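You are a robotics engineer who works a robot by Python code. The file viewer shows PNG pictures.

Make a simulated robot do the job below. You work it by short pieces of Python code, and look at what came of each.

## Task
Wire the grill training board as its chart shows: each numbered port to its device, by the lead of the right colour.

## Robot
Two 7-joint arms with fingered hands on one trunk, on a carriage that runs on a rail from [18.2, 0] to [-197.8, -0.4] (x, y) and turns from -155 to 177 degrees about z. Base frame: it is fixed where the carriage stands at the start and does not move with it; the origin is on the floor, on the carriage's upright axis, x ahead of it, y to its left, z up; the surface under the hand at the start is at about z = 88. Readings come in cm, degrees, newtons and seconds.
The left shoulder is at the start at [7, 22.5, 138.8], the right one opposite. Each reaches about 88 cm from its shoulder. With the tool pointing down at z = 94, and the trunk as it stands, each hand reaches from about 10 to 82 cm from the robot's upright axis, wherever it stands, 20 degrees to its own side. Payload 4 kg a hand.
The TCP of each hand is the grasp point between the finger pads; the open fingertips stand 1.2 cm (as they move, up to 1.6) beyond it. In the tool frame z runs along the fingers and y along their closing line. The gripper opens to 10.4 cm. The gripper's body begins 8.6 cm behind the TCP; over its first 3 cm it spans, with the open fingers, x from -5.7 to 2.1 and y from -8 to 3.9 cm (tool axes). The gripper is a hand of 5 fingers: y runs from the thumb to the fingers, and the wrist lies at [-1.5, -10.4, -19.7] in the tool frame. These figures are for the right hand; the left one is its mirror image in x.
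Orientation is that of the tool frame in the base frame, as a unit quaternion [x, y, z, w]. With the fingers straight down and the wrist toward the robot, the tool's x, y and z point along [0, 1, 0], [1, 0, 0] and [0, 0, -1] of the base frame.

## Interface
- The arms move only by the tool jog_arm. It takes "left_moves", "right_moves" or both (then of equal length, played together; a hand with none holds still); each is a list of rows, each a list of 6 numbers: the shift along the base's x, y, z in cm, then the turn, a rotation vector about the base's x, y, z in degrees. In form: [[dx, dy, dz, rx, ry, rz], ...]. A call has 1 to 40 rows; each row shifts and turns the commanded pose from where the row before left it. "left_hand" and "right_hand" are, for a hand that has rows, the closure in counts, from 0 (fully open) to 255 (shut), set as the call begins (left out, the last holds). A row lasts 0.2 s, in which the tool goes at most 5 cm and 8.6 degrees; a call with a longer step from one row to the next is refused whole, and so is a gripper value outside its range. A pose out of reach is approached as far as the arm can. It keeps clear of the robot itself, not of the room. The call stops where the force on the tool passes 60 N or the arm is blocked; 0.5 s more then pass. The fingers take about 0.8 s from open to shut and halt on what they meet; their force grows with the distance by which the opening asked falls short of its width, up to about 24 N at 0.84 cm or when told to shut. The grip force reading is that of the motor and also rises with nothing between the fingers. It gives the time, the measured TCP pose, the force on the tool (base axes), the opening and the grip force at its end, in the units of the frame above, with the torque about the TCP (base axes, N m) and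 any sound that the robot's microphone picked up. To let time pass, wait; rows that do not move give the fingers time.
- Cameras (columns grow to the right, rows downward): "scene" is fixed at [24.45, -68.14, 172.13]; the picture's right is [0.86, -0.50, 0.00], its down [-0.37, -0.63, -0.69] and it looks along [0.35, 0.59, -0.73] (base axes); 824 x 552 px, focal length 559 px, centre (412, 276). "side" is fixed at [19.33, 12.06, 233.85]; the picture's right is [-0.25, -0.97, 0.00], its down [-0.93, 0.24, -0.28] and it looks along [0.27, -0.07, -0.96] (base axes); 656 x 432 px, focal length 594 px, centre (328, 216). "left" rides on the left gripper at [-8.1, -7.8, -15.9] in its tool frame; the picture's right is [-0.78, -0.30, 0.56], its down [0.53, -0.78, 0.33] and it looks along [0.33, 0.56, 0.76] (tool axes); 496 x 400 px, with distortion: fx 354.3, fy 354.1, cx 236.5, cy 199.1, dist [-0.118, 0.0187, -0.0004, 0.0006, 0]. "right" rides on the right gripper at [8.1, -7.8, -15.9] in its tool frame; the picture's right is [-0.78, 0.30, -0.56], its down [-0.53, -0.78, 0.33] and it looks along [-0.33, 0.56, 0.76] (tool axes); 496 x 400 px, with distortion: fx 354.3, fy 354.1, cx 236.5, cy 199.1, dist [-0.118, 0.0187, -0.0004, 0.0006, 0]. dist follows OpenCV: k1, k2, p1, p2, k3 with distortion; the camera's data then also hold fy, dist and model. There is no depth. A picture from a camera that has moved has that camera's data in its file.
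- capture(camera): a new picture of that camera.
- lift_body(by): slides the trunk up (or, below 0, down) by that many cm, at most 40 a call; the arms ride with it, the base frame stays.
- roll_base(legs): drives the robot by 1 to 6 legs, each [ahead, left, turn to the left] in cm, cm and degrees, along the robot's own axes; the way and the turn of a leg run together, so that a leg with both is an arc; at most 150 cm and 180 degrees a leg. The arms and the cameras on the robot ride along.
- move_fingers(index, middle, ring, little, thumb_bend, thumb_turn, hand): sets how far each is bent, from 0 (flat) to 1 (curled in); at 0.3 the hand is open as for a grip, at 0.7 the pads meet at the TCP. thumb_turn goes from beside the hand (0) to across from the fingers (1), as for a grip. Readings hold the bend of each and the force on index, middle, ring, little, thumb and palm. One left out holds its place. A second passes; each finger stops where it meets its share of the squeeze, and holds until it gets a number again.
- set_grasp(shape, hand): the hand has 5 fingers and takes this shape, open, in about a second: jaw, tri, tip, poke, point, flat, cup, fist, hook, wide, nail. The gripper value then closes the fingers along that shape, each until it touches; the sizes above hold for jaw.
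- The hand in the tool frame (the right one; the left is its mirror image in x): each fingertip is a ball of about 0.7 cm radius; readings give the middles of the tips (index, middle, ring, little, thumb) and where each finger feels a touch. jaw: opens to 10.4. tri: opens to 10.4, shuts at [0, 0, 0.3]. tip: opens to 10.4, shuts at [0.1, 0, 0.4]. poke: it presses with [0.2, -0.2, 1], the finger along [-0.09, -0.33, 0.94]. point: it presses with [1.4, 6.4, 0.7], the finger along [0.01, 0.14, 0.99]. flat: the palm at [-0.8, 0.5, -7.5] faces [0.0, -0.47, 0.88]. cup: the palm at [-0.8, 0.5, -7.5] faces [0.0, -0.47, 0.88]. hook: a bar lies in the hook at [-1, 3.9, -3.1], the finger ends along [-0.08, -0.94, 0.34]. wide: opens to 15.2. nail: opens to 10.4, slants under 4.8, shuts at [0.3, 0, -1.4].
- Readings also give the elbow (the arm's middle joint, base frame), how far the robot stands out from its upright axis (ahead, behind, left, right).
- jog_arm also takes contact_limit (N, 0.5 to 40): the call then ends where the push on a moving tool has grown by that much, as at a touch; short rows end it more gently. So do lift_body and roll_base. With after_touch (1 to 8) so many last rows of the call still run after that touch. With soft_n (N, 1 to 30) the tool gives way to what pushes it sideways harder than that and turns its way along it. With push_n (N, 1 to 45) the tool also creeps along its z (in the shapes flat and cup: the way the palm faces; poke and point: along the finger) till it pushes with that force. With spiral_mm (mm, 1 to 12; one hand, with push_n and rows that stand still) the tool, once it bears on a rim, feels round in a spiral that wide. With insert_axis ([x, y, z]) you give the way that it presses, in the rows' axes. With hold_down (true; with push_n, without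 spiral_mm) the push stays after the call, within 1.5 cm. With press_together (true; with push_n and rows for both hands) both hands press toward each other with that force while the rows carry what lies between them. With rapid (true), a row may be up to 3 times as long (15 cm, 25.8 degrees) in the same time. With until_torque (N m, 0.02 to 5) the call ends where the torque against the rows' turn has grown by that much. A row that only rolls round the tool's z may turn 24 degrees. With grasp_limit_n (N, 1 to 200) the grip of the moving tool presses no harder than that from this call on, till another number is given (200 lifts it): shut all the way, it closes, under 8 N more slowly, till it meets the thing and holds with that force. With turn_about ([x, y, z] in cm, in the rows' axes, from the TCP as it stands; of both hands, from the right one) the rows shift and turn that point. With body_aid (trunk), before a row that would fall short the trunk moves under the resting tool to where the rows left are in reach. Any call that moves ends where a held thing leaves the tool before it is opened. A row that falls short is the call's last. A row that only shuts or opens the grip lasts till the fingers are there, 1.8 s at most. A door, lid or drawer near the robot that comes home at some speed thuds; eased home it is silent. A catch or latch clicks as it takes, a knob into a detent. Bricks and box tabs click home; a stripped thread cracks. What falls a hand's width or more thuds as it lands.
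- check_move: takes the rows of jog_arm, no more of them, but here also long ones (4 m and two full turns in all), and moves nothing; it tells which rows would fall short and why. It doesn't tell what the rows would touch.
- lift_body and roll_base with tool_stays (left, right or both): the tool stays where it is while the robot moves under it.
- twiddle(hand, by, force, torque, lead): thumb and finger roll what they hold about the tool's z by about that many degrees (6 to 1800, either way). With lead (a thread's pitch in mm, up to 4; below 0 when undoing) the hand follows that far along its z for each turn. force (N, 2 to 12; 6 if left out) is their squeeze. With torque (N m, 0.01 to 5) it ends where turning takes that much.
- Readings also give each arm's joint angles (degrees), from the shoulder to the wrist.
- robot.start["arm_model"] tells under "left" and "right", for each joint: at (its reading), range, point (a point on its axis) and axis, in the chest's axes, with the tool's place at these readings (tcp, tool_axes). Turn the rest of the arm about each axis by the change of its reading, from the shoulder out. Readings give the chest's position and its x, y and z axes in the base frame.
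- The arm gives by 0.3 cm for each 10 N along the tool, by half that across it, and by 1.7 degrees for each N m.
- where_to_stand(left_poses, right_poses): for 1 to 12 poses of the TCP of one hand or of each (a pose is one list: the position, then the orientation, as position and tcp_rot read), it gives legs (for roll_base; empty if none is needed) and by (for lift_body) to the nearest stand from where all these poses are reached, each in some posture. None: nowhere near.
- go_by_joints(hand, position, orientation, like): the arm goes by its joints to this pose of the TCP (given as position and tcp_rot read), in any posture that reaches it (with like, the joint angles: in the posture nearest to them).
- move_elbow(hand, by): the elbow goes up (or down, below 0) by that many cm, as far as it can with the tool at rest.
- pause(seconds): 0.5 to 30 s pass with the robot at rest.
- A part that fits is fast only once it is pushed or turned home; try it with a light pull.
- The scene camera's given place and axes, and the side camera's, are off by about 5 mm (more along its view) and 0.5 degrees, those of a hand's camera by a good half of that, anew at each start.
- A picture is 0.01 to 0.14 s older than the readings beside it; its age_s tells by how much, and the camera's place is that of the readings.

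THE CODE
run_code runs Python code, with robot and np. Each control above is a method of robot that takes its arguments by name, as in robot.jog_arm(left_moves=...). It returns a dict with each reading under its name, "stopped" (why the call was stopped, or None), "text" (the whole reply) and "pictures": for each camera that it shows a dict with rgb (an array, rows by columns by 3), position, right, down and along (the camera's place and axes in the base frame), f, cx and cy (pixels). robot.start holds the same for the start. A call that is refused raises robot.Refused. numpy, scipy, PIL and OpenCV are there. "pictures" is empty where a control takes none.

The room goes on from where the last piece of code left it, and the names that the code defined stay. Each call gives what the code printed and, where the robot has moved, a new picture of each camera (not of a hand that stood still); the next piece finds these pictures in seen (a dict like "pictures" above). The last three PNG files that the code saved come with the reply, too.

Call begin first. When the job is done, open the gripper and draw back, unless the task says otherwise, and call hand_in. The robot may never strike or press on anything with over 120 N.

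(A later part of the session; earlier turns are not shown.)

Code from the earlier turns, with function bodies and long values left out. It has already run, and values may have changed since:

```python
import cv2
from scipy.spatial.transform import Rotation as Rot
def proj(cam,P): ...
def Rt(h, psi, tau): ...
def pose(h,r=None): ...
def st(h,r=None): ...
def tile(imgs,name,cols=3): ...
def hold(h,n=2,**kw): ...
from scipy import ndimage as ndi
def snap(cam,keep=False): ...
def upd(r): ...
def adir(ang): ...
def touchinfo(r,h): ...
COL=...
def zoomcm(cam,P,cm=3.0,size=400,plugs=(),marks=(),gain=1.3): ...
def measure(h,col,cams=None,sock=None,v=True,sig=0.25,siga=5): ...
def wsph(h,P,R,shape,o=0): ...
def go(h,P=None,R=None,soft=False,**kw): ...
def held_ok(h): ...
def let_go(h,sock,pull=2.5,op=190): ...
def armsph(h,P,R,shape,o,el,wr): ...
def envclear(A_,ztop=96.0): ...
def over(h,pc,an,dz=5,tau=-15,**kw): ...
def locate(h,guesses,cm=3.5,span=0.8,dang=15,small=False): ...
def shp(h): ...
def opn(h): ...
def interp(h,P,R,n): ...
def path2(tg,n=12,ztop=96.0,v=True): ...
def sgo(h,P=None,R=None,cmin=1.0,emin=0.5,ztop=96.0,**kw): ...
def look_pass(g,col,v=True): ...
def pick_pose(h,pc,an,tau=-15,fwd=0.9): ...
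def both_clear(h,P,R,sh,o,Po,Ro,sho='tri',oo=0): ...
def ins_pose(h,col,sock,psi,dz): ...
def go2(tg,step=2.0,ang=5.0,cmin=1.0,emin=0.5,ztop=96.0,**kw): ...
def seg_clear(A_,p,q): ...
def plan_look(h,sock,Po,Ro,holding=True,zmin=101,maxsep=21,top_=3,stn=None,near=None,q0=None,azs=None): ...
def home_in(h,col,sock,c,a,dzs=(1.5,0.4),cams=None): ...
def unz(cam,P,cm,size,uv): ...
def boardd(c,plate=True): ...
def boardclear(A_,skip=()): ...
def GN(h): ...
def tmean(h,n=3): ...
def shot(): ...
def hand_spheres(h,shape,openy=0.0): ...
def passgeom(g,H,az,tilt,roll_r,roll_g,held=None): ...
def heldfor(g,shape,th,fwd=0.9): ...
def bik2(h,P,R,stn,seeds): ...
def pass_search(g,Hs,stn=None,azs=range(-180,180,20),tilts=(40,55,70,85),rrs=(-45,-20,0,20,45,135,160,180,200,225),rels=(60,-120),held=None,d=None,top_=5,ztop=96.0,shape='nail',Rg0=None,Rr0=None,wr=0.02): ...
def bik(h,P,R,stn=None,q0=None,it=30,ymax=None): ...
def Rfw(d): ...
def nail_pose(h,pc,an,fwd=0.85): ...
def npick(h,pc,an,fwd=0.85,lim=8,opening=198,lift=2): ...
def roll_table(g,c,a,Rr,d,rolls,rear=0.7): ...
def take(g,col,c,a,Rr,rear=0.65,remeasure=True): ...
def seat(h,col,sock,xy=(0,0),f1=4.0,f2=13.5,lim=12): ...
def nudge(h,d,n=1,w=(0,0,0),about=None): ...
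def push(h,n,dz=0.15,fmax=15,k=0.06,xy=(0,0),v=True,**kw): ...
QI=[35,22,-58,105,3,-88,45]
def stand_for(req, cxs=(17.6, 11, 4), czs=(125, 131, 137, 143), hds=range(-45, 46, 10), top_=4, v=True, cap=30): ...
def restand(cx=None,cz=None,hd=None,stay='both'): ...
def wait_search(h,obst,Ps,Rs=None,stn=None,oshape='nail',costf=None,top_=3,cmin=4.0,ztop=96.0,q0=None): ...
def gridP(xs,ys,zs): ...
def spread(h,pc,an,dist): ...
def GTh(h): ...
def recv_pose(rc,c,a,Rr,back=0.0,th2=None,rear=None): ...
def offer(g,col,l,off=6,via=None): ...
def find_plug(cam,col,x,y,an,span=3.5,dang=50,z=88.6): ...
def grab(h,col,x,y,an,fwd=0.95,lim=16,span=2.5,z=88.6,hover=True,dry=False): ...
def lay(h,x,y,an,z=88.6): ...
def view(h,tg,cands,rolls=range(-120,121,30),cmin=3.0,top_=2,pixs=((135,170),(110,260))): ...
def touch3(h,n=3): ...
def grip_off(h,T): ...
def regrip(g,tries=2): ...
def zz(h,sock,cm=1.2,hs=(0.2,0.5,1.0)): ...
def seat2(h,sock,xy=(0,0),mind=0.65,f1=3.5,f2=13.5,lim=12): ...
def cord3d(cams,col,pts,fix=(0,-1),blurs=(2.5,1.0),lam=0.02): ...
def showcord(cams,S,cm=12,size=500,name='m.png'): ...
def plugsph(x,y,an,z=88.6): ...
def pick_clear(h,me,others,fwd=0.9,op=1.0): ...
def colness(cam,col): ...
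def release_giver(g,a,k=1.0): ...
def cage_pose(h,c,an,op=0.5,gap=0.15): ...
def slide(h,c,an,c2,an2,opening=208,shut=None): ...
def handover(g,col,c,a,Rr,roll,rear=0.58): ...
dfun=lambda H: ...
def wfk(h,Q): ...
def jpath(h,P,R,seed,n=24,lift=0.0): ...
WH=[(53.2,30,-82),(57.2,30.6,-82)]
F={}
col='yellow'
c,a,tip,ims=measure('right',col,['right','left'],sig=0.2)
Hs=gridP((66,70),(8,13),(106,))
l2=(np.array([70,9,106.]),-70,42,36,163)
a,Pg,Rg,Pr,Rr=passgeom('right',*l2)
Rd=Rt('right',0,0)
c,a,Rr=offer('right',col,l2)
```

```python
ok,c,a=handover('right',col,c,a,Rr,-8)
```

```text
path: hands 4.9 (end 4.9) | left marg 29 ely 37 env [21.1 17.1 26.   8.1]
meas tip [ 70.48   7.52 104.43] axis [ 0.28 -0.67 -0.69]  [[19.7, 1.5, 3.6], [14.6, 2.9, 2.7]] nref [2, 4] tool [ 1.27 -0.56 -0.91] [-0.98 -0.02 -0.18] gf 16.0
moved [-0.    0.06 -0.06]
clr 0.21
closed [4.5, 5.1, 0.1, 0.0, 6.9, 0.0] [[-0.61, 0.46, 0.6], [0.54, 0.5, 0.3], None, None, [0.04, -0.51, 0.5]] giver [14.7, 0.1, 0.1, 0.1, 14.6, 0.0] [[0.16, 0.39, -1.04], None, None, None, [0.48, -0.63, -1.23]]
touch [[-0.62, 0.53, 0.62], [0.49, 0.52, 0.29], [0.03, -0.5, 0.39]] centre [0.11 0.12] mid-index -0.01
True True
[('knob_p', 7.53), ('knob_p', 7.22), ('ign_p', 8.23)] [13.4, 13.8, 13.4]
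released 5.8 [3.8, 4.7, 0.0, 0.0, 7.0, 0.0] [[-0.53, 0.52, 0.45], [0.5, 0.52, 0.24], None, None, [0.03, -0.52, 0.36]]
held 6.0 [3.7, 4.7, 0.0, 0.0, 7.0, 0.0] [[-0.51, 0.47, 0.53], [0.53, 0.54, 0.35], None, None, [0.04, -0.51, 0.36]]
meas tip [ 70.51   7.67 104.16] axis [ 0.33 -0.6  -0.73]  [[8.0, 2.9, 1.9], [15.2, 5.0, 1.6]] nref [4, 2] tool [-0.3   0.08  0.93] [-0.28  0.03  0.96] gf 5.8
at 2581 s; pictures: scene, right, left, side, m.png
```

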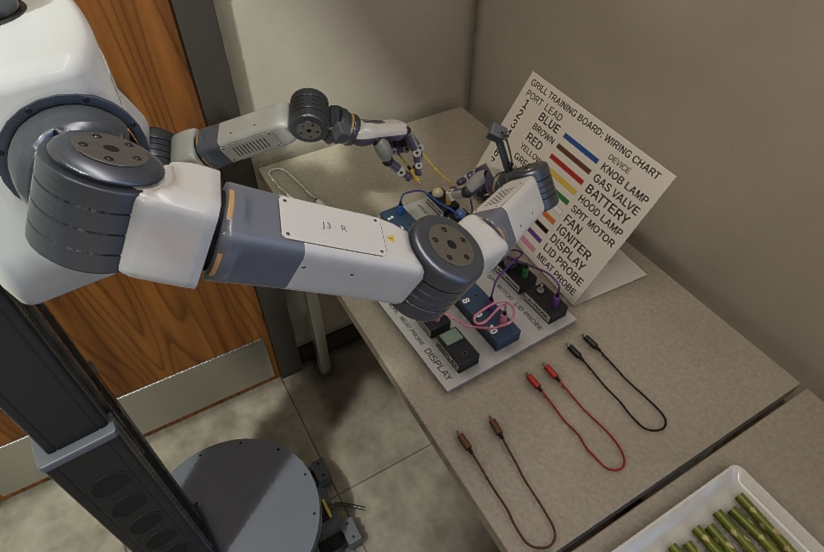

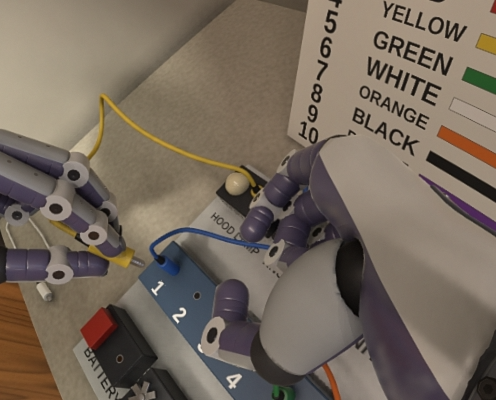

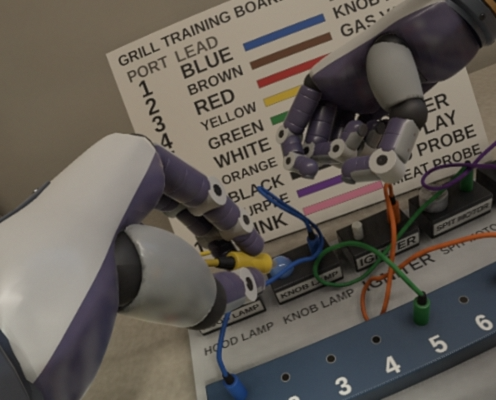

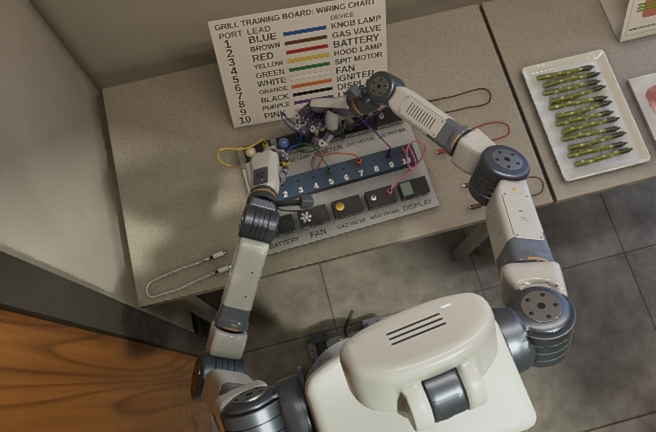

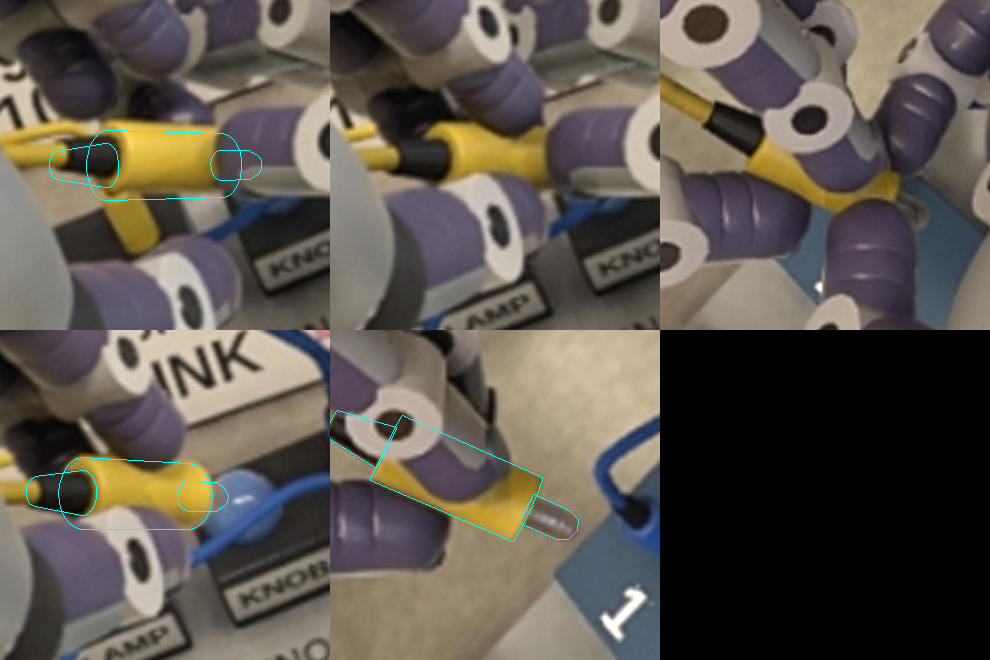

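```python
for psi in(-10,0,10):
    P,R=ins_pose('left',col,'p4',psi,-0.9);print(psi,[boardclear(wsph('left',P,R,'tri',o),skip=['p4','strip']) for o in(0.3,1.0)],bik('left',P,R)['marg'],bik('left',P+[0,0,8],R)['marg'])
P,R=ins_pose('left',col,'p4',0,3)
o=plan_look('right','p4',P,R,holding=False,top_=0,azs=range(-175,-59,10),q0=QI)
Rn=pose('right')[1]
for x in o[:14]: print('%.1f'%x[0],x[1].round(1),x[3],'sin %.2f occ %.1f env %.1f clr %.1f'%x[4:8],'rot %.0f'%np.degrees(Rot.from_matrix(x[2]@Rn.T).magnitude()),x[8].round())
```

```text
-10 [[('p5_p', 2.17), ('plate', 3.99)], [('p5_p', 2.48), ('plate', 3.97)]] [14.59] [15.51]
0 [[('p5_p', 1.97), ('plate', 3.99)], [('p5_p', 2.34), ('plate', 3.97)]] [18.24] [19.35]
10 [[('p5_p', 1.53), ('plate', 3.99)], [('p5_p', 1.84), ('plate', 3.97)]] [21.95] [23.29]
5.1 [ 57.6  -1.8 101.8] (32, -175, 12, 0) sin 0.85 occ 3.9 env 3.9 clr 3.8 rot 108 [ 16.  36. -78. 108. -77. -59.  74.]
5.2 [ 58.4  -4.3 101.2] (32, -175, 20, 30) sin 0.79 occ 3.4 env 3.1 clr 3.9 rot 92 [  4.  34. -63. 109. -78. -56.  99.]
5.2 [ 58.7  -4.6 101.3] (32, -165, 12, 0) sin 0.80 occ 3.9 env 3.3 clr 3.4 rot 103 [  8.  42. -65. 107. -92. -43.  97.]
5.5 [ 53.7  -2.1 102.6] (36, -175, 12, 0) sin 0.85 occ 3.9 env 5.7 clr 4.7 rot 108 [ 13.  37. -80. 113. -80. -63.  72.]
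5.6 [ 53.6  -3.6 101.4] (36, -175, 12, -30) sin 0.85 occ 3.9 env 5.3 clr 4.6 rot 116 [ 21.  33. -87. 117. -56. -77.  36.]
5.7 [ 57.3   3.3 102.2] (32, -175, 12, -90) sin 0.85 occ 3.9 env 3.2 clr 3.7 rot 158 [ 38.  16. -99. 103. -37. -89. -19.]
5.7 [ 54.6  -4.6 102.6] (36, -175, 20, 30) sin 0.79 occ 3.4 env 5.2 clr 5.0 rot 92 [  2.  36. -66. 115. -79. -61.  97.]
5.7 [ 59.2  -4.2 102.4] (32, -155, 12, -30) sin 0.74 occ 4.0 env 4.7 clr 3.1 rot 116 [ 12.  47. -63. 110. -94. -24.  84.]
5.7 [ 54.9  -5.7 102.1] (36, -165, 12, 0) sin 0.80 occ 3.9 env 4.6 clr 6.2 rot 103 [  6.  46. -68. 112. -93. -47.  95.]
5.9 [ 59.8  -5.6 101.7] (32, -155, 12, -60) sin 0.74 occ 4.0 env 4.7 clr 3.2 rot 131 [ 32.  47. -87. 116. -50. -47.  26.]
5.9 [ 57.6   0.4 102.3] (32, -165, 12, -90) sin 0.80 occ 3.9 env 3.8 clr 4.1 rot 157 [  39.   27. -101.  112.  -39.  -77.  -13.]
5.9 [ 54.3  -2.3 103.3] (36, -165, 12, -30) sin 0.80 occ 3.9 env 6.3 clr 3.6 rot 120 [ 21.  46. -84. 119. -70. -48.  51.]
6.0 [ 54.7  -5.8 101.7] (36, -175, 28, 60) sin 0.72 occ 2.9 env 4.7 clr 5.8 rot 83 [ -7.  30. -55. 115. -74. -63. 115.]
6.0 [ 56.   -7.7 101.8] (36, -165, 20, 30) sin 0.72 occ 3.5 env 3.9 clr 4.6 rot 85 [ -7.  41. -51. 113. -89. -43. 117.]
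at 2581 s; pictures: none, as the robot has not moved
```

```python
Lk=o[1];P,R=ins_pose('left',col,'p4',5,3)
sgo('right',[70,-10,109],None,v=False,ztop=99)
go2({'left':([69,7,107],None),'right':([64,-17,110],Rt('right',0,15))},ztop=99)
go2({'left':(P+[0,0,6],R),'right':([58,-14,107],Lk[2])},step=1.5,ang=4,ztop=97)
go2({'left':(P+[0,0,4],R),'right':(Lk[1]+[-1,0,0.7],Lk[2])},step=1.5,ang=4)
held_ok('left')
c,a,tip,ims=measure('left',col,['left','right'],'p4');tile(ims,'m.png')
```

```text
path: hands 6.8 (end 16.9) | right marg 44 ely -30 env [15.1  4.1 13.3 51.6]
path: hands 14.7 (end 14.7) | left marg 37 ely 33 env [17.   6.  23.2 12.6] | right marg 22 ely -42 env [19.2  8.2 19.1 64.4]
left p [ 69.03   6.99 107.1 ] z [ 0.34 -0.34 -0.87] y [0.93 0.02 0.36] F [-1.3, -0.2, -1.2] w 0.24 gf 5.7 q [16.8, 13.5, -32.5, 106.8, 4.7, -53.7, 40.1] elb [26.93, 30.93, 109.52] stop: None
right p [ 63.89 -16.98 109.98] z [ 0.    0.26 -0.97] y [ 1. -0.  0.] F [0.0, 0.7, 0.6] w 2.3 gf 0.1 q [63.6, 65.4, -82.9, 122.0, 39.3, -54.9, 79.8] elb [37.04, -50.62, 134.04] stop: None
path: hands 4.4 (end 4.4) | left marg 22 ely 31 env [14.9  5.9 21.3 14.5] | right marg 12 ely -49 env [15.9  7.7 28.9 59.8]
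left p [ 69.76   2.32 104.22] z [ 0.    0.28 -0.96] y [ 1.   -0.09 -0.02] F [0.4, 0.0, -0.4] w 0.21 gf 6.3 q [41.1, -0.7, -54.0, 82.4, -2.3, -90.4, 36.1] elb [39.72, 22.69, 116.05] stop: None
right p [ 58.1  -14.02 107.  ] z [ 0.79  0.14 -0.59] y [0.57 0.17 0.8 ] F [0.0, 0.1, -0.2] w 2.3 gf 0.2 q [30.9, 58.0, -92.5, 123.4, -66.7, -72.9, 110.3] elb [32.24, -48.61, 123.95] stop: None
path: hands 4.1 (end 7.2) | left marg 23 ely 25 env [12.9  4.9 20.3 20.9] | right marg 21 ely -40 env [10.8  4.6 33.8 50.2]
left p [ 69.86   2.77 102.23] z [ 0.    0.28 -0.96] y [ 1.   -0.08 -0.02] F [0.4, -0.6, 0.1] w 0.21 gf 5.9 q [39.8, -0.2, -54.5, 80.9, -3.0, -87.8, 36.8] elb [38.84, 23.16, 115.54] stop: None
right p [ 57.38  -4.27 101.76] z [ 0.79  0.14 -0.59] y [0.57 0.17 0.8 ] F [0.1, 0.4, 0.2] w 2.3 gf 0.0 q [28.6, 38.6, -93.9, 110.9, -67.1, -78.0, 104.7] elb [34.7, -40.07, 116.0] stop: None
left gf 5.4 touch [[-0.58, 0.45, 0.57], [0.49, 0.5, 0.26], None, None, [-0.01, -0.52, 0.49]]
meas tip [69.83  2.58 99.08] axis [-0.01  0.   -1.  ] ('off', array([-0.05,  0.05,  7.08])) [[10.9, 6.0, 2.8], [8.7, 6.0, 0.1]] nref [4, 5] tool [-0.41  0.02  0.84] [-0.28  0.02  0.96] gf 6.0
at 2595 s; pictures: scene, right, left, side, m.png
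```

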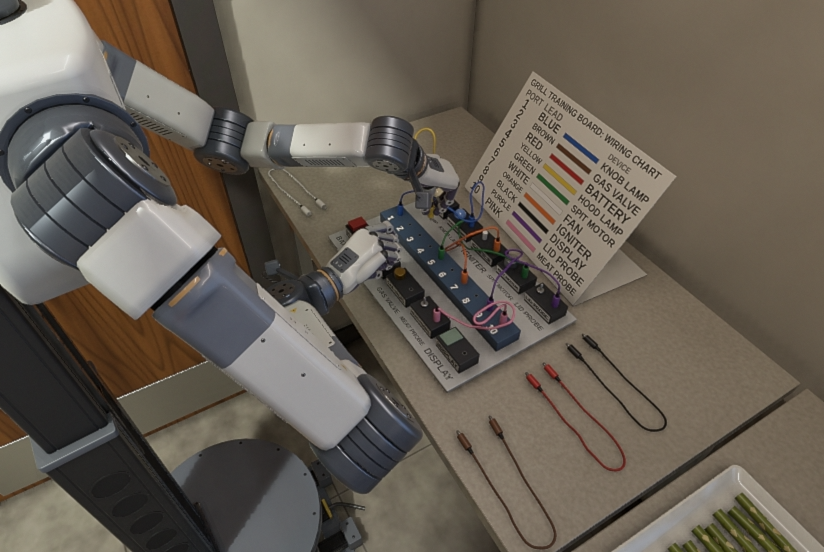

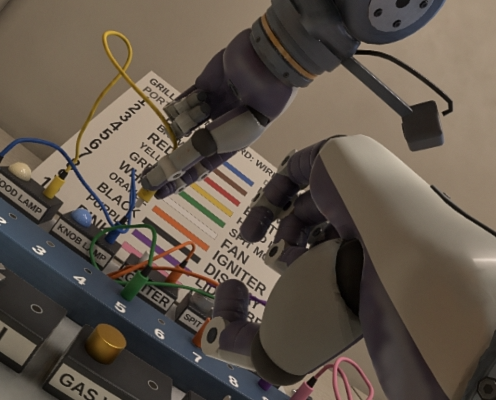

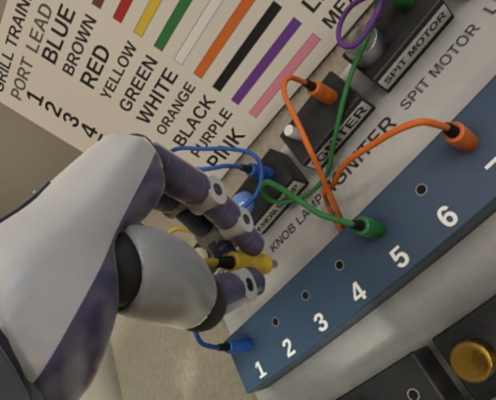

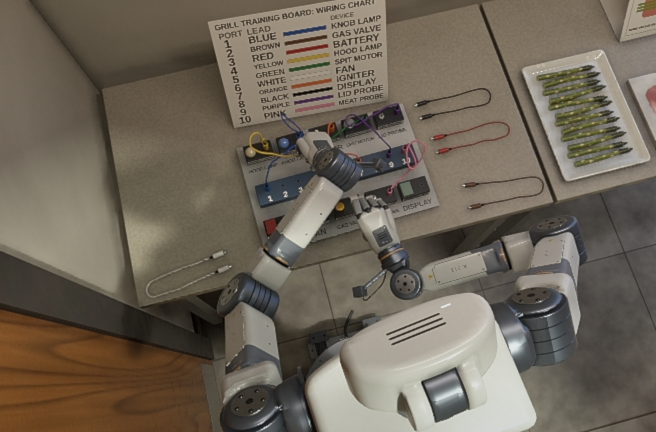

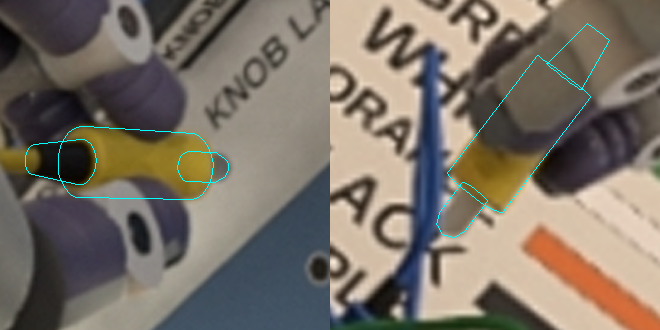

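```python
c,a,ims=home_in('left',col,'p4',c,a,dzs=(3.5,1.4,0.45))
print(touchinfo(hold('left',2),'left'))
tile(ims+zz('left','p4'),'m.png',2)
```

```text
meas tip [69.77  2.6  95.46] axis [-0.03 -0.01 -1.  ] ('off', array([-0.11,  0.06,  3.46])) [[10.3, 5.6, 2.9], [7.2, 8.0, -0.2]] nref [4, 5] tool [-0.21 -0.08  0.81] [-0.3  -0.01  0.95] gf 5.7
meas tip [69.99  2.65 93.36] axis [ 0.04  0.03 -1.  ] ('off', array([0.12, 0.12, 1.36])) [[10.5, 3.3, 3.0], [5.0, 5.8, -0.1]] nref [3, 5] tool [-0.23  0.11  0.94] [-0.27  0.03  0.96] gf 5.1
meas tip [69.9   2.43 92.49] axis [-0.01  0.01 -1.  ] ('off', array([ 0.03, -0.1 ,  0.49])) [[10.3, 4.8, 3.0], [6.2, 4.5, 0.1]] nref [2, 5] tool [-0.36 -0.01  0.8 ] [-0.26  0.03  0.97] gf 5.8
{'left_mean force': [0.12, -0.04, -0.47], 'left_finger forces': [3.6, 4.4, 0.1, 0.0, 6.6, 0.0], 'left_touch': [[-0.64, 0.47, 0.51], [0.57, 0.52, 0.26], None, None, [-0.01, -0.45, 0.27]]}
at 2602 s; pictures: scene, left, side, m.png
```

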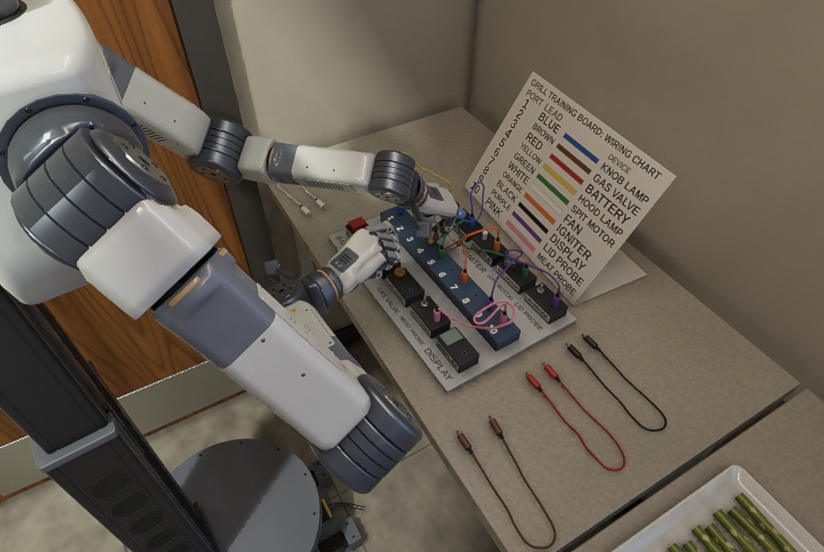

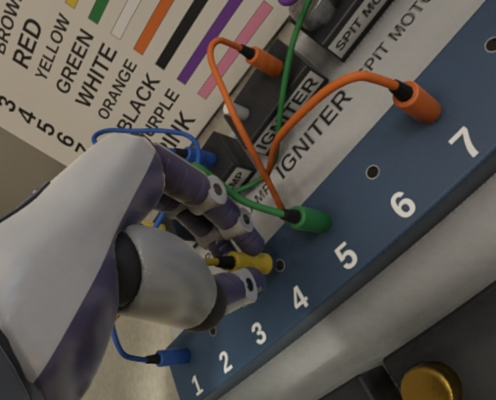

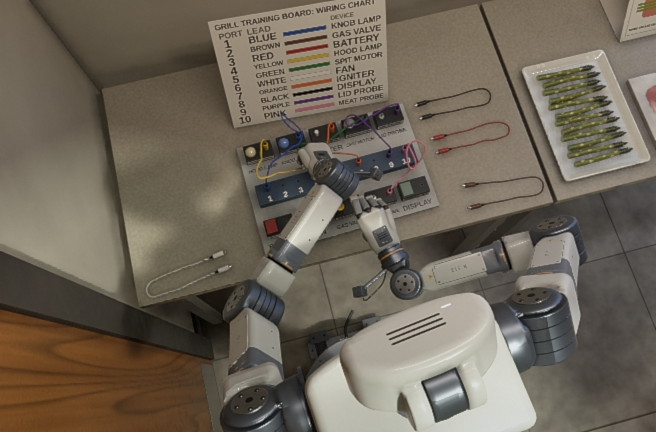

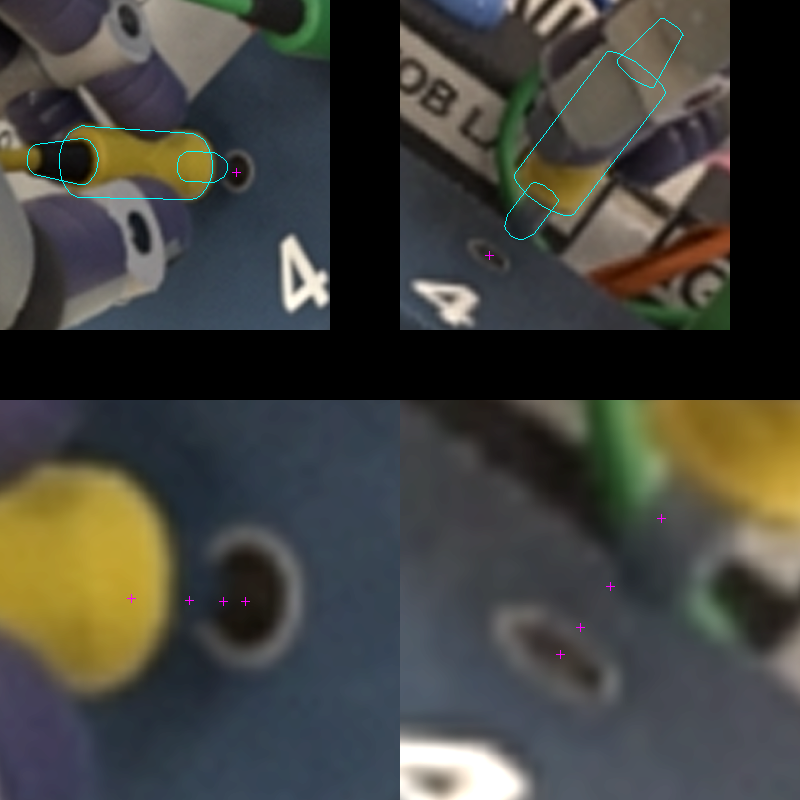

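```python
s=seat2('left','p4',xy=(-0.04,0.13),mind=0.7,f2=15)
tile(zz('left','p4',2.0),'m.png',2)
if s:
    print(let_go('left','p4'))
    p=pose('left')[0]
    go('left',p+[-1,-1.0,4],None,step=1,v=False,contact_limit=3)
    go('left',[66,2,110],None,step=1.5,v=False,contact_limit=3)
```

```text
entered 0.86 {'left_mean force': [0.56, 0.4, 3.66], 'left_finger forces': [3.1, 4.5, 0.1, 0.0, 6.6, 0.0], 'left_touch': [[-0.62, 0.43, 0.46], [0.48, 0.52, 0.25], None, None, [0.01, -0.51, 0.26]]}
0 [69.93  2.58 94.6 ] F [ 0.29 -0.14  4.59] ff [5.6, 6.5, 11.7] ty [0.46, 0.51, -0.42]
1 [69.9   2.61 94.6 ] F [ 0.61 -0.23  5.42] ff [5.8, 6.8, 11.8] ty [0.45, 0.46, -0.44]
2 [69.92  2.62 94.67] F [-0.05 -0.23  6.87] ff [5.7, 6.9, 12.3] ty [0.47, 0.59, -0.39]
3 [69.94  2.62 94.46] F [-0.06 -0.2   8.66] ff [6.1, 7.0, 12.4] ty [0.49, 0.51, -0.43]
4 [69.81  2.6  94.41] F [-0.16 -0.21  9.62] ff [6.0, 7.5, 12.7] ty [0.5, 0.46, -0.39]
5 [69.79  2.6  94.38] F [ 0.   -0.11 10.41] ff [6.2, 7.7, 12.8] ty [0.49, 0.52, -0.41]
6 [69.85  2.42 94.33] F [-0.27 -0.09 12.28] ff [6.2, 8.2, 13.3] ty [0.53, 0.56, -0.44]
  >> heard: snap
7 [69.82  2.47 94.02] F [-0.53  0.01 10.13] ff [5.9, 8.1, 13.6] ty [0.48, 0.55, -0.42]
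snap travel 1.59
pull [-1.27, -2.0, -3.77] rose 0.03 gf 11.6
open 2.65 [0.1, 0.0, 0.0, 0.1, 0.0, 0.0]
[69.86  2.65 98.15] None
True
at 2632 s; pictures: scene, left, side, m.png
```

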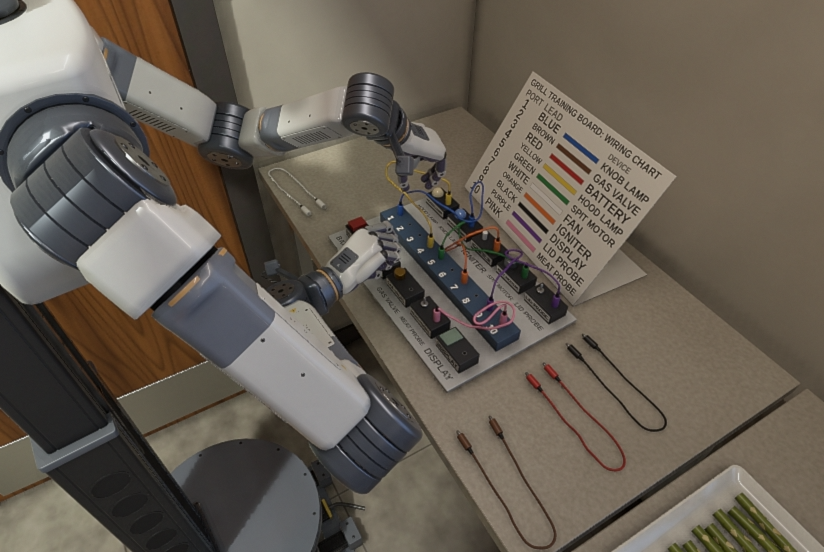

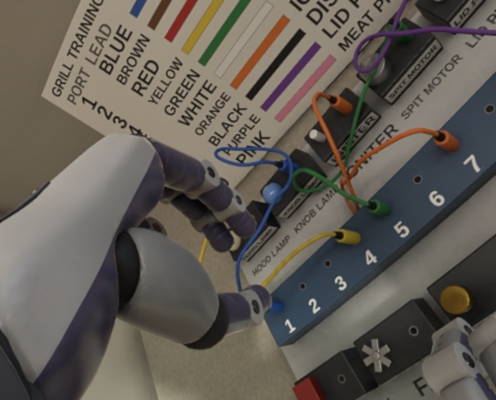

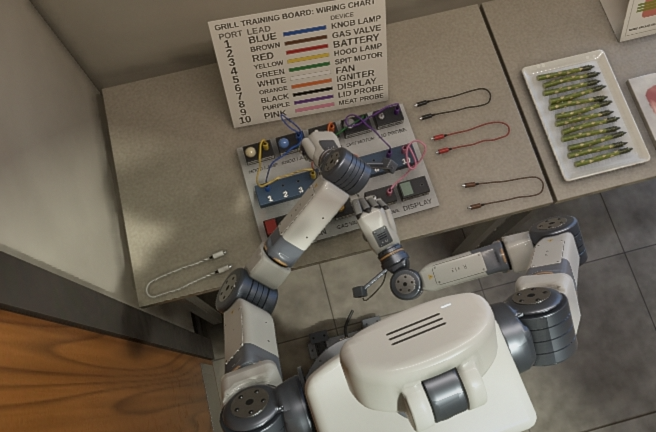

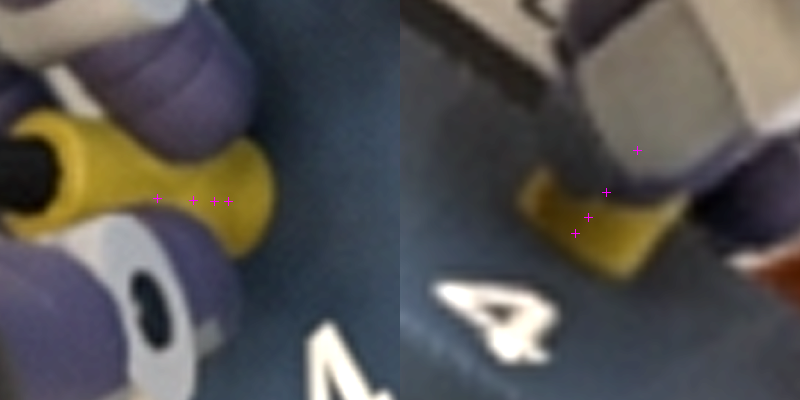

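```python
go2({'left':([60,12,116],Rt('left',0,-10)),'right':([56,-14,113],None)},ztop=98)
go2({'left':([58,18,114],Rt('left',-8,0)),'right':([58,-14,114],Rt('right',0,30))},ztop=98)
restand(cx=5,cz=141,hd=17)
P1,R1=cage_pose('left',WH[1],-82)
go2({'left':(P1+[-1.5,0,8],R1),'right':([58,-6,114],None)},left_hand=208)
cam=snap('left');CW=[cam]
print(COL)
for q in WH:
    uv=proj(cam,np.array([q[0],q[1],88.6]));print(uv)
tile([cv2.resize(cam['rgb'],(992,800))],'m.png')
```

```text
path: hands 7.6 (end 14.8) | left marg 2 ely 35 env [20.7 10.7 26.8 10.3] | right marg 8 ely -41 env [10.7  2.9 33.8 50.3]
left p [ 60.13  12.23 115.93] z [ 0.    0.17 -0.99] y [ 1.   -0.01  0.  ] F [0.5, -0.3, -0.6] w 2.65 gf 0.1 q [40.1, 16.5, -45.9, 120.9, 10.7, -113.5, 40.2] elb [37.56, 33.14, 116.73] stop: None
right p [ 55.99 -13.88 112.97] z [ 0.79  0.14 -0.59] y [0.57 0.17 0.8 ] F [0.0, 0.4, 0.5] w 2.3 gf 0.0 q [32.3, 62.9, -91.2, 135.9, -62.3, -74.7, 102.4] elb [31.91, -50.12, 126.2] stop: None
path: hands 14.9 (end 19.4) | left marg 2 ely 40 env [24.9 14.9 34.8  6. ] | right marg 1 ely -50 env [21.9 13.1 36.  59.8]
left p [ 58.07  17.83 114.11] z [ 0.    0.01 -1.  ] y [0.99 0.14 0.  ] F [0.1, 0.1, 0.6] w 2.65 gf 0.1 q [29.1, 25.3, -34.9, 128.3, 14.5, -107.6, 46.3] elb [31.53, 38.04, 114.0] stop: None
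right p [ 57.94 -14.04 114.23] z [ 0.    0.5  -0.87] y [ 1.   -0.01 -0.  ] F [-0.3, -0.2, 0.0] w 2.3 gf 0.1 q [59.5, 74.2, -79.5, 134.0, 38.6, -45.7, 91.0] elb [32.78, -53.4, 135.64] stop: None
stand [  5.  140.9  16.7] elbows [26.25, 34.63, 116.89] [31.12, -51.34, 139.32]
path: hands 18.9 (end 25.4) | left marg 17 ely 39 env [ 8.2  8.4 31.   6.8] | right marg 13 ely -47 env [26.6 18.7 36.  57.2]
left p [55.87 30.45 97.22] z [-0. -0. -1.] y [ 0.99  0.14 -0.  ] F [-0.5, 0.1, -0.3] w 1.8 gf 0.1 q [20.1, 19.1, -29.3, 95.6, 12.8, -69.2, 22.6] elb [14.47, 37.28, 110.99] stop: None
right p [ 58.01  -5.9  114.03] z [ 0.    0.5  -0.87] y [ 1. -0.  0.] F [0.7, -0.4, -0.6] w 2.3 gf 0.1 q [58.7, 72.7, -77.6, 130.7, 33.6, -51.5, 101.2] elb [37.34, -46.98, 135.09] stop: None
{'green': (45, 95, 45), 'red': (150, 40, 35), 'blue': (50, 75, 135), 'brown': (95, 55, 40), 'yellow': (160, 130, 40), 'orange': (165, 75, 30), 'purple': (85, 40, 110), 'pink': (180, 105, 115), 'white': (190, 185, 170), 'black': (35, 32, 30)}
[317.43 319.24]
[295.18 269.06]
at 2649 s; pictures: scene, right, left, side, m.png
```

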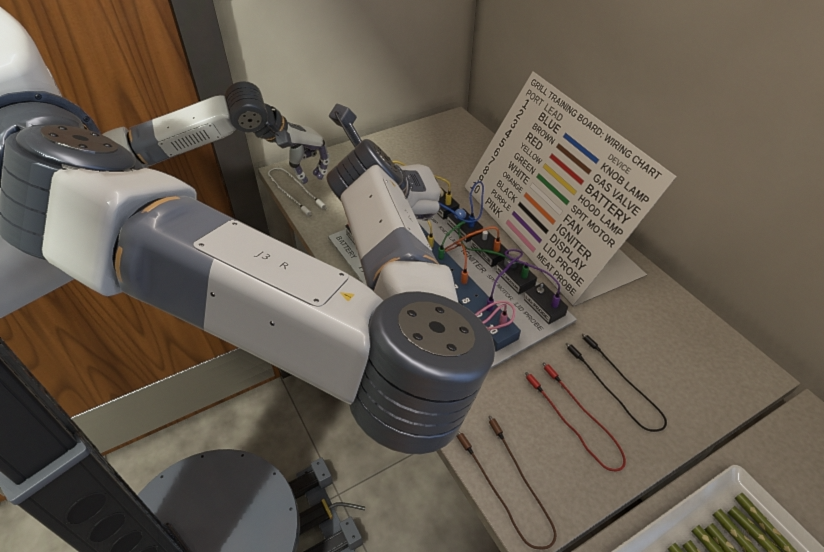

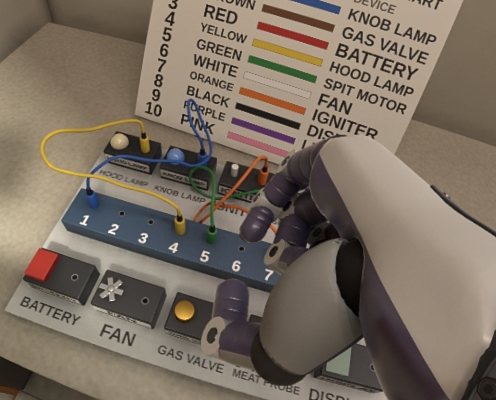

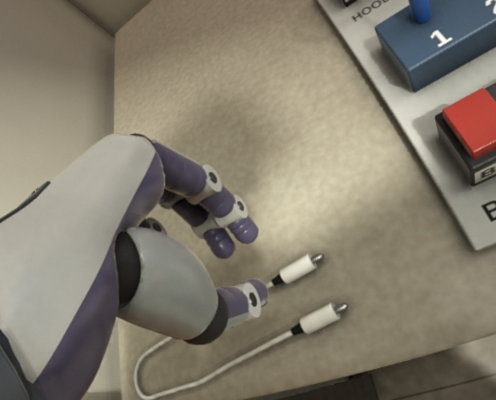

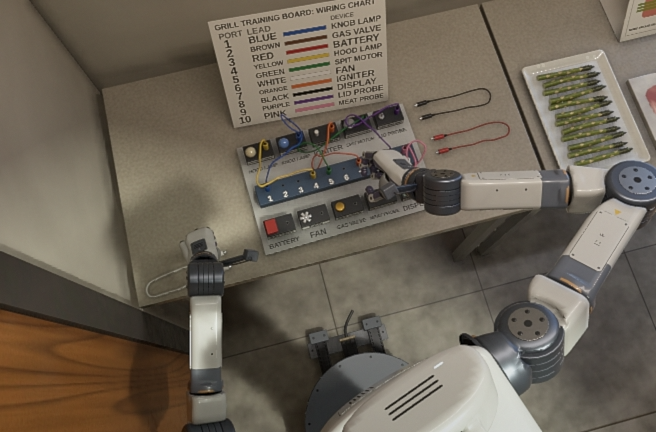

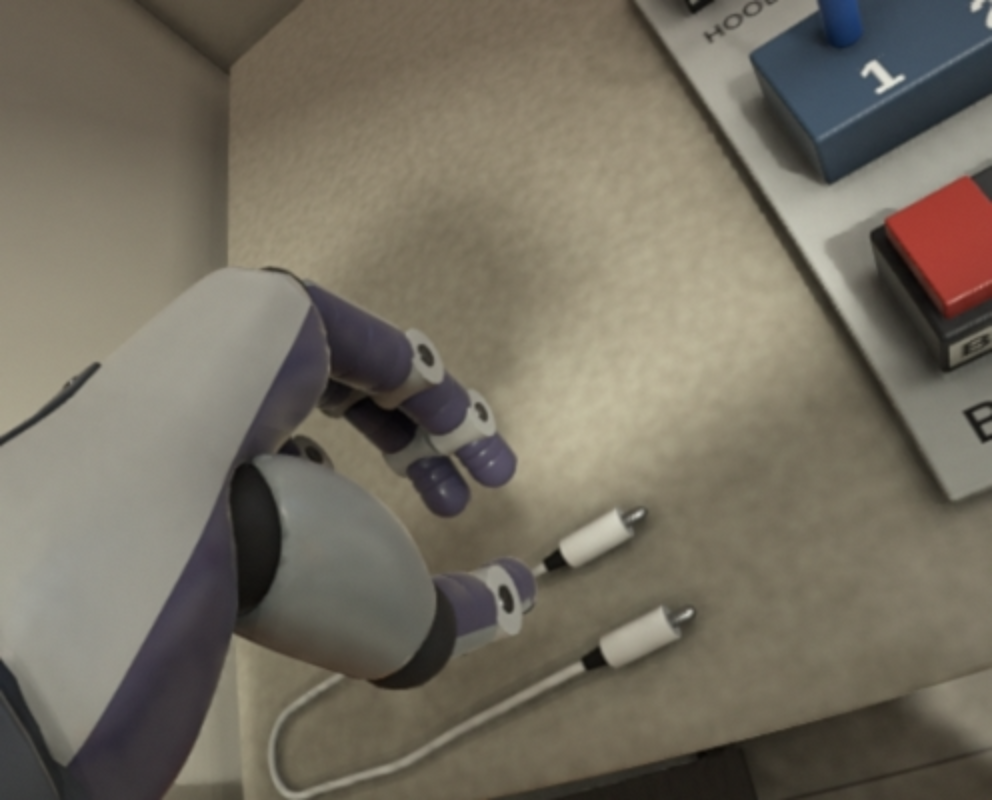

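```python
upd(robot.move_elbow(hand='right',by=-22));st('right')
im=cam['rgb'].astype(float)
for nm,uv in dict(plug1=(297,267),plug2=(319,318),plug2low=(320,325),table=(350,290),tablelit=(290,220),hand=(80,220),thumb=(170,280),tip=(245,230),ring=(215,185),plate=(450,150),knuckle=(225,215)).items():
    v=im[uv[1]-1:uv[1]+2,uv[0]-1:uv[0]+2].reshape(-1,3).mean(0);print(nm,v.round(),(v/v.sum()).round(3))
_cn0=colness
def colness(cam,col):
    if col!='white': return _cn0(cam,col)
    f=ndi.gaussian_filter(cam['rgb'].astype(np.float32),(0.4,0.4,0))+6;s_=f.sum(2);r,g,b=[f[...,k]/s_ for k in range(3)]
    L=np.log(s_);pur=np.clip((((r+b)/2-g)-0.008)/0.02,0,1);sat=np.clip((np.abs(r-b-0.035)-0.03)/0.04,0,1)
    return np.clip((L-4.9)/1.4,0,1)*(1-pur)*(1-0.7*sat)
ims=[]
for k in(0,1):
    c,an,sc=find_plug(cam,'white',*WH[k],span=1.5,dang=20);F[k]=(c,an);print(c,round(an,1),round(sc));ims.append(zoomcm(cam,c,4,400,[(c,adir(an),False)],gain=1))
ims.append(cv2.cvtColor((colness(cam,'white')*255).astype(np.uint8),cv2.COLOR_GRAY2RGB))
tile(ims,'m.png')
```

```text
right p [ 57.97  -5.89 114.  ] z [ 0.    0.5  -0.87] y [ 1. -0.  0.] F [0.0, -0.4, 0.7] w 2.3 gf 0.1 q [6.3, 35.1, -6.1, 130.7, 33.2, -79.6, 56.9] elb [28.61, -36.7, 113.5] stop: None
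plug1 [200. 197. 180.] [0.35 0.34 0.31]
plug2 [174. 169. 153.] [0.35 0.34 0.31]
plug2low [144. 138. 123.] [0.35 0.34 0.3 ]
table [122. 114.  95.] [0.37 0.34 0.29]
tablelit [188. 180. 153.] [0.36 0.34 0.29]
hand [150. 147. 136.] [0.35 0.34 0.31]
thumb [109. 111. 103.] [0.34 0.34 0.32]
tip [104.  99. 112.] [0.33 0.32 0.35]
ring [145. 142. 130.] [0.35 0.34 0.31]
plate [44. 42. 37.] [0.36 0.34 0.3 ]
knuckle [79. 74. 74.] [0.35 0.33 0.33]
[53.23 29.83 88.6 ] -81.6 242
[57.16 30.38 88.6 ] -82.1 228
at 2651 s; pictures: scene, side, m.png
```

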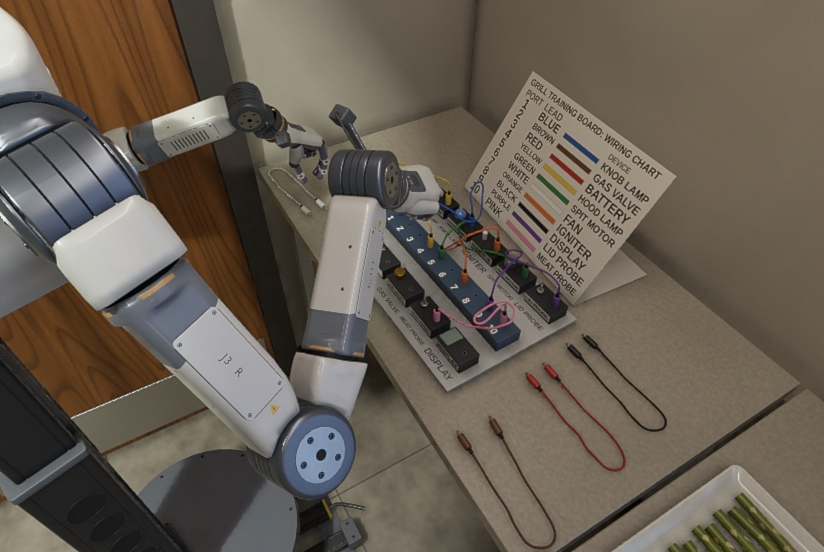

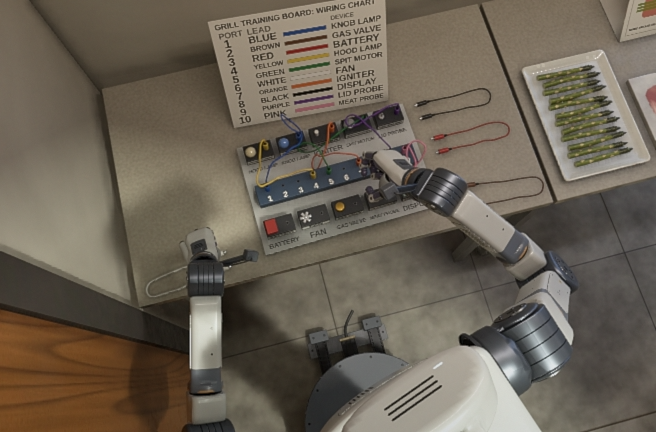

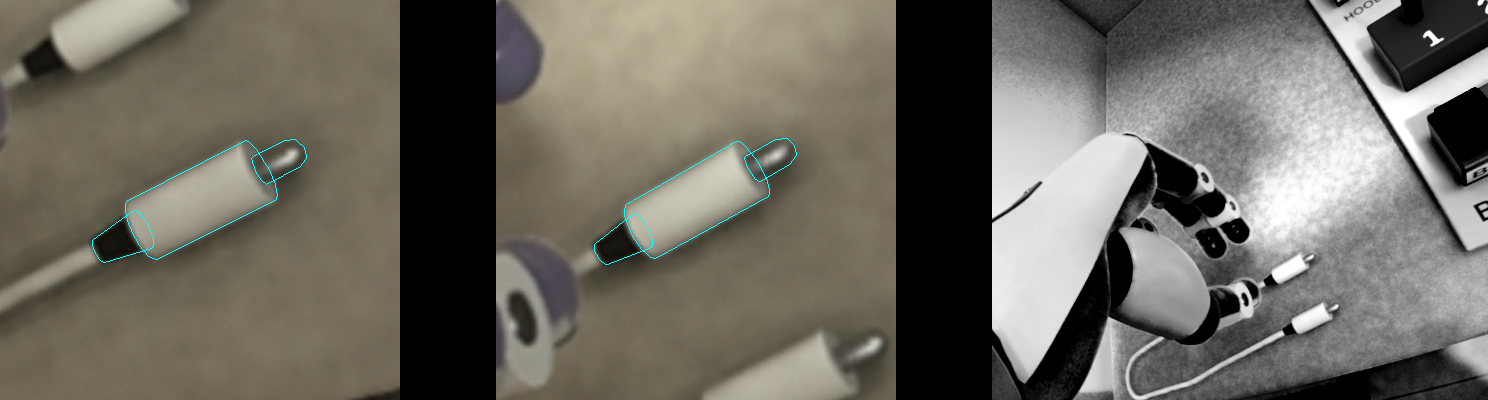

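```python
col='white'
im=slide('left',F[1][0],F[1][1],[66.5,30.6,88.6],-72,shut=230)
cam=snap('left');c2,an2,sc=find_plug(cam,col,66.5,30.6,-72,span=2);print(c2,an2,sc)
ims=[im,zoomcm(cam,c2,5,400,[(c2,adir(an2),False)])]
P1,R1=cage_pose('left',F[0][0],F[0][1])
sgo('left',P1+[0,0,7],R1,ztop=92,v=False,left_hand=208)
cam=snap('left');c,an,sc=find_plug(cam,col,53.3,29.9,-80,span=2);print(c,an,sc)
ims.append(zoomcm(cam,c,5,400,[(c,adir(an),False)]));tile(ims,'m.png')
```

```text
path: hands 25.3 (end 25.5) | left marg 41 ely 37 env [ 3.7  9.7 27.9  8.4]
down [0.01 0.07 0.03] {'left_mean force': [-0.33, -0.08, 0.29], 'left_finger forces': [0.0, 0.1, 0.0, 0.1, 0.0, 0.0]}
caged 1.16 {'left_mean force': [0.21, -0.09, 0.54], 'left_finger forces': [1.8, 0.9, 0.1, 0.1, 2.2, 0.1], 'left_touch': [[-0.8, 0.58, 0.66], [0.93, 0.7, 0.64], None, None, [-0.05, -0.47, 0.48]]}
slid [ 0.13 -0.05 -0.03] {'left_mean force': [-1.23, -0.16, 1.83], 'left_finger forces': [0.4, 0.0, 0.0, 0.0, 2.4, 0.1], 'left_touch': [[-0.78, 0.44, 0.52], None, None, None, [-0.07, -1.24, 0.83]]}
[66.53 30.53 88.6 ] -71.58247656633716 217.240478515625
path: hands 24.4 (end 25.1) | left marg 32 ely 38 env [ 7.1 10.1 23.   7.3]
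[53.2  29.54 88.6 ] -91.43296798720905 223.19094848632812
at 2669 s; pictures: scene, left, side, m.png
```

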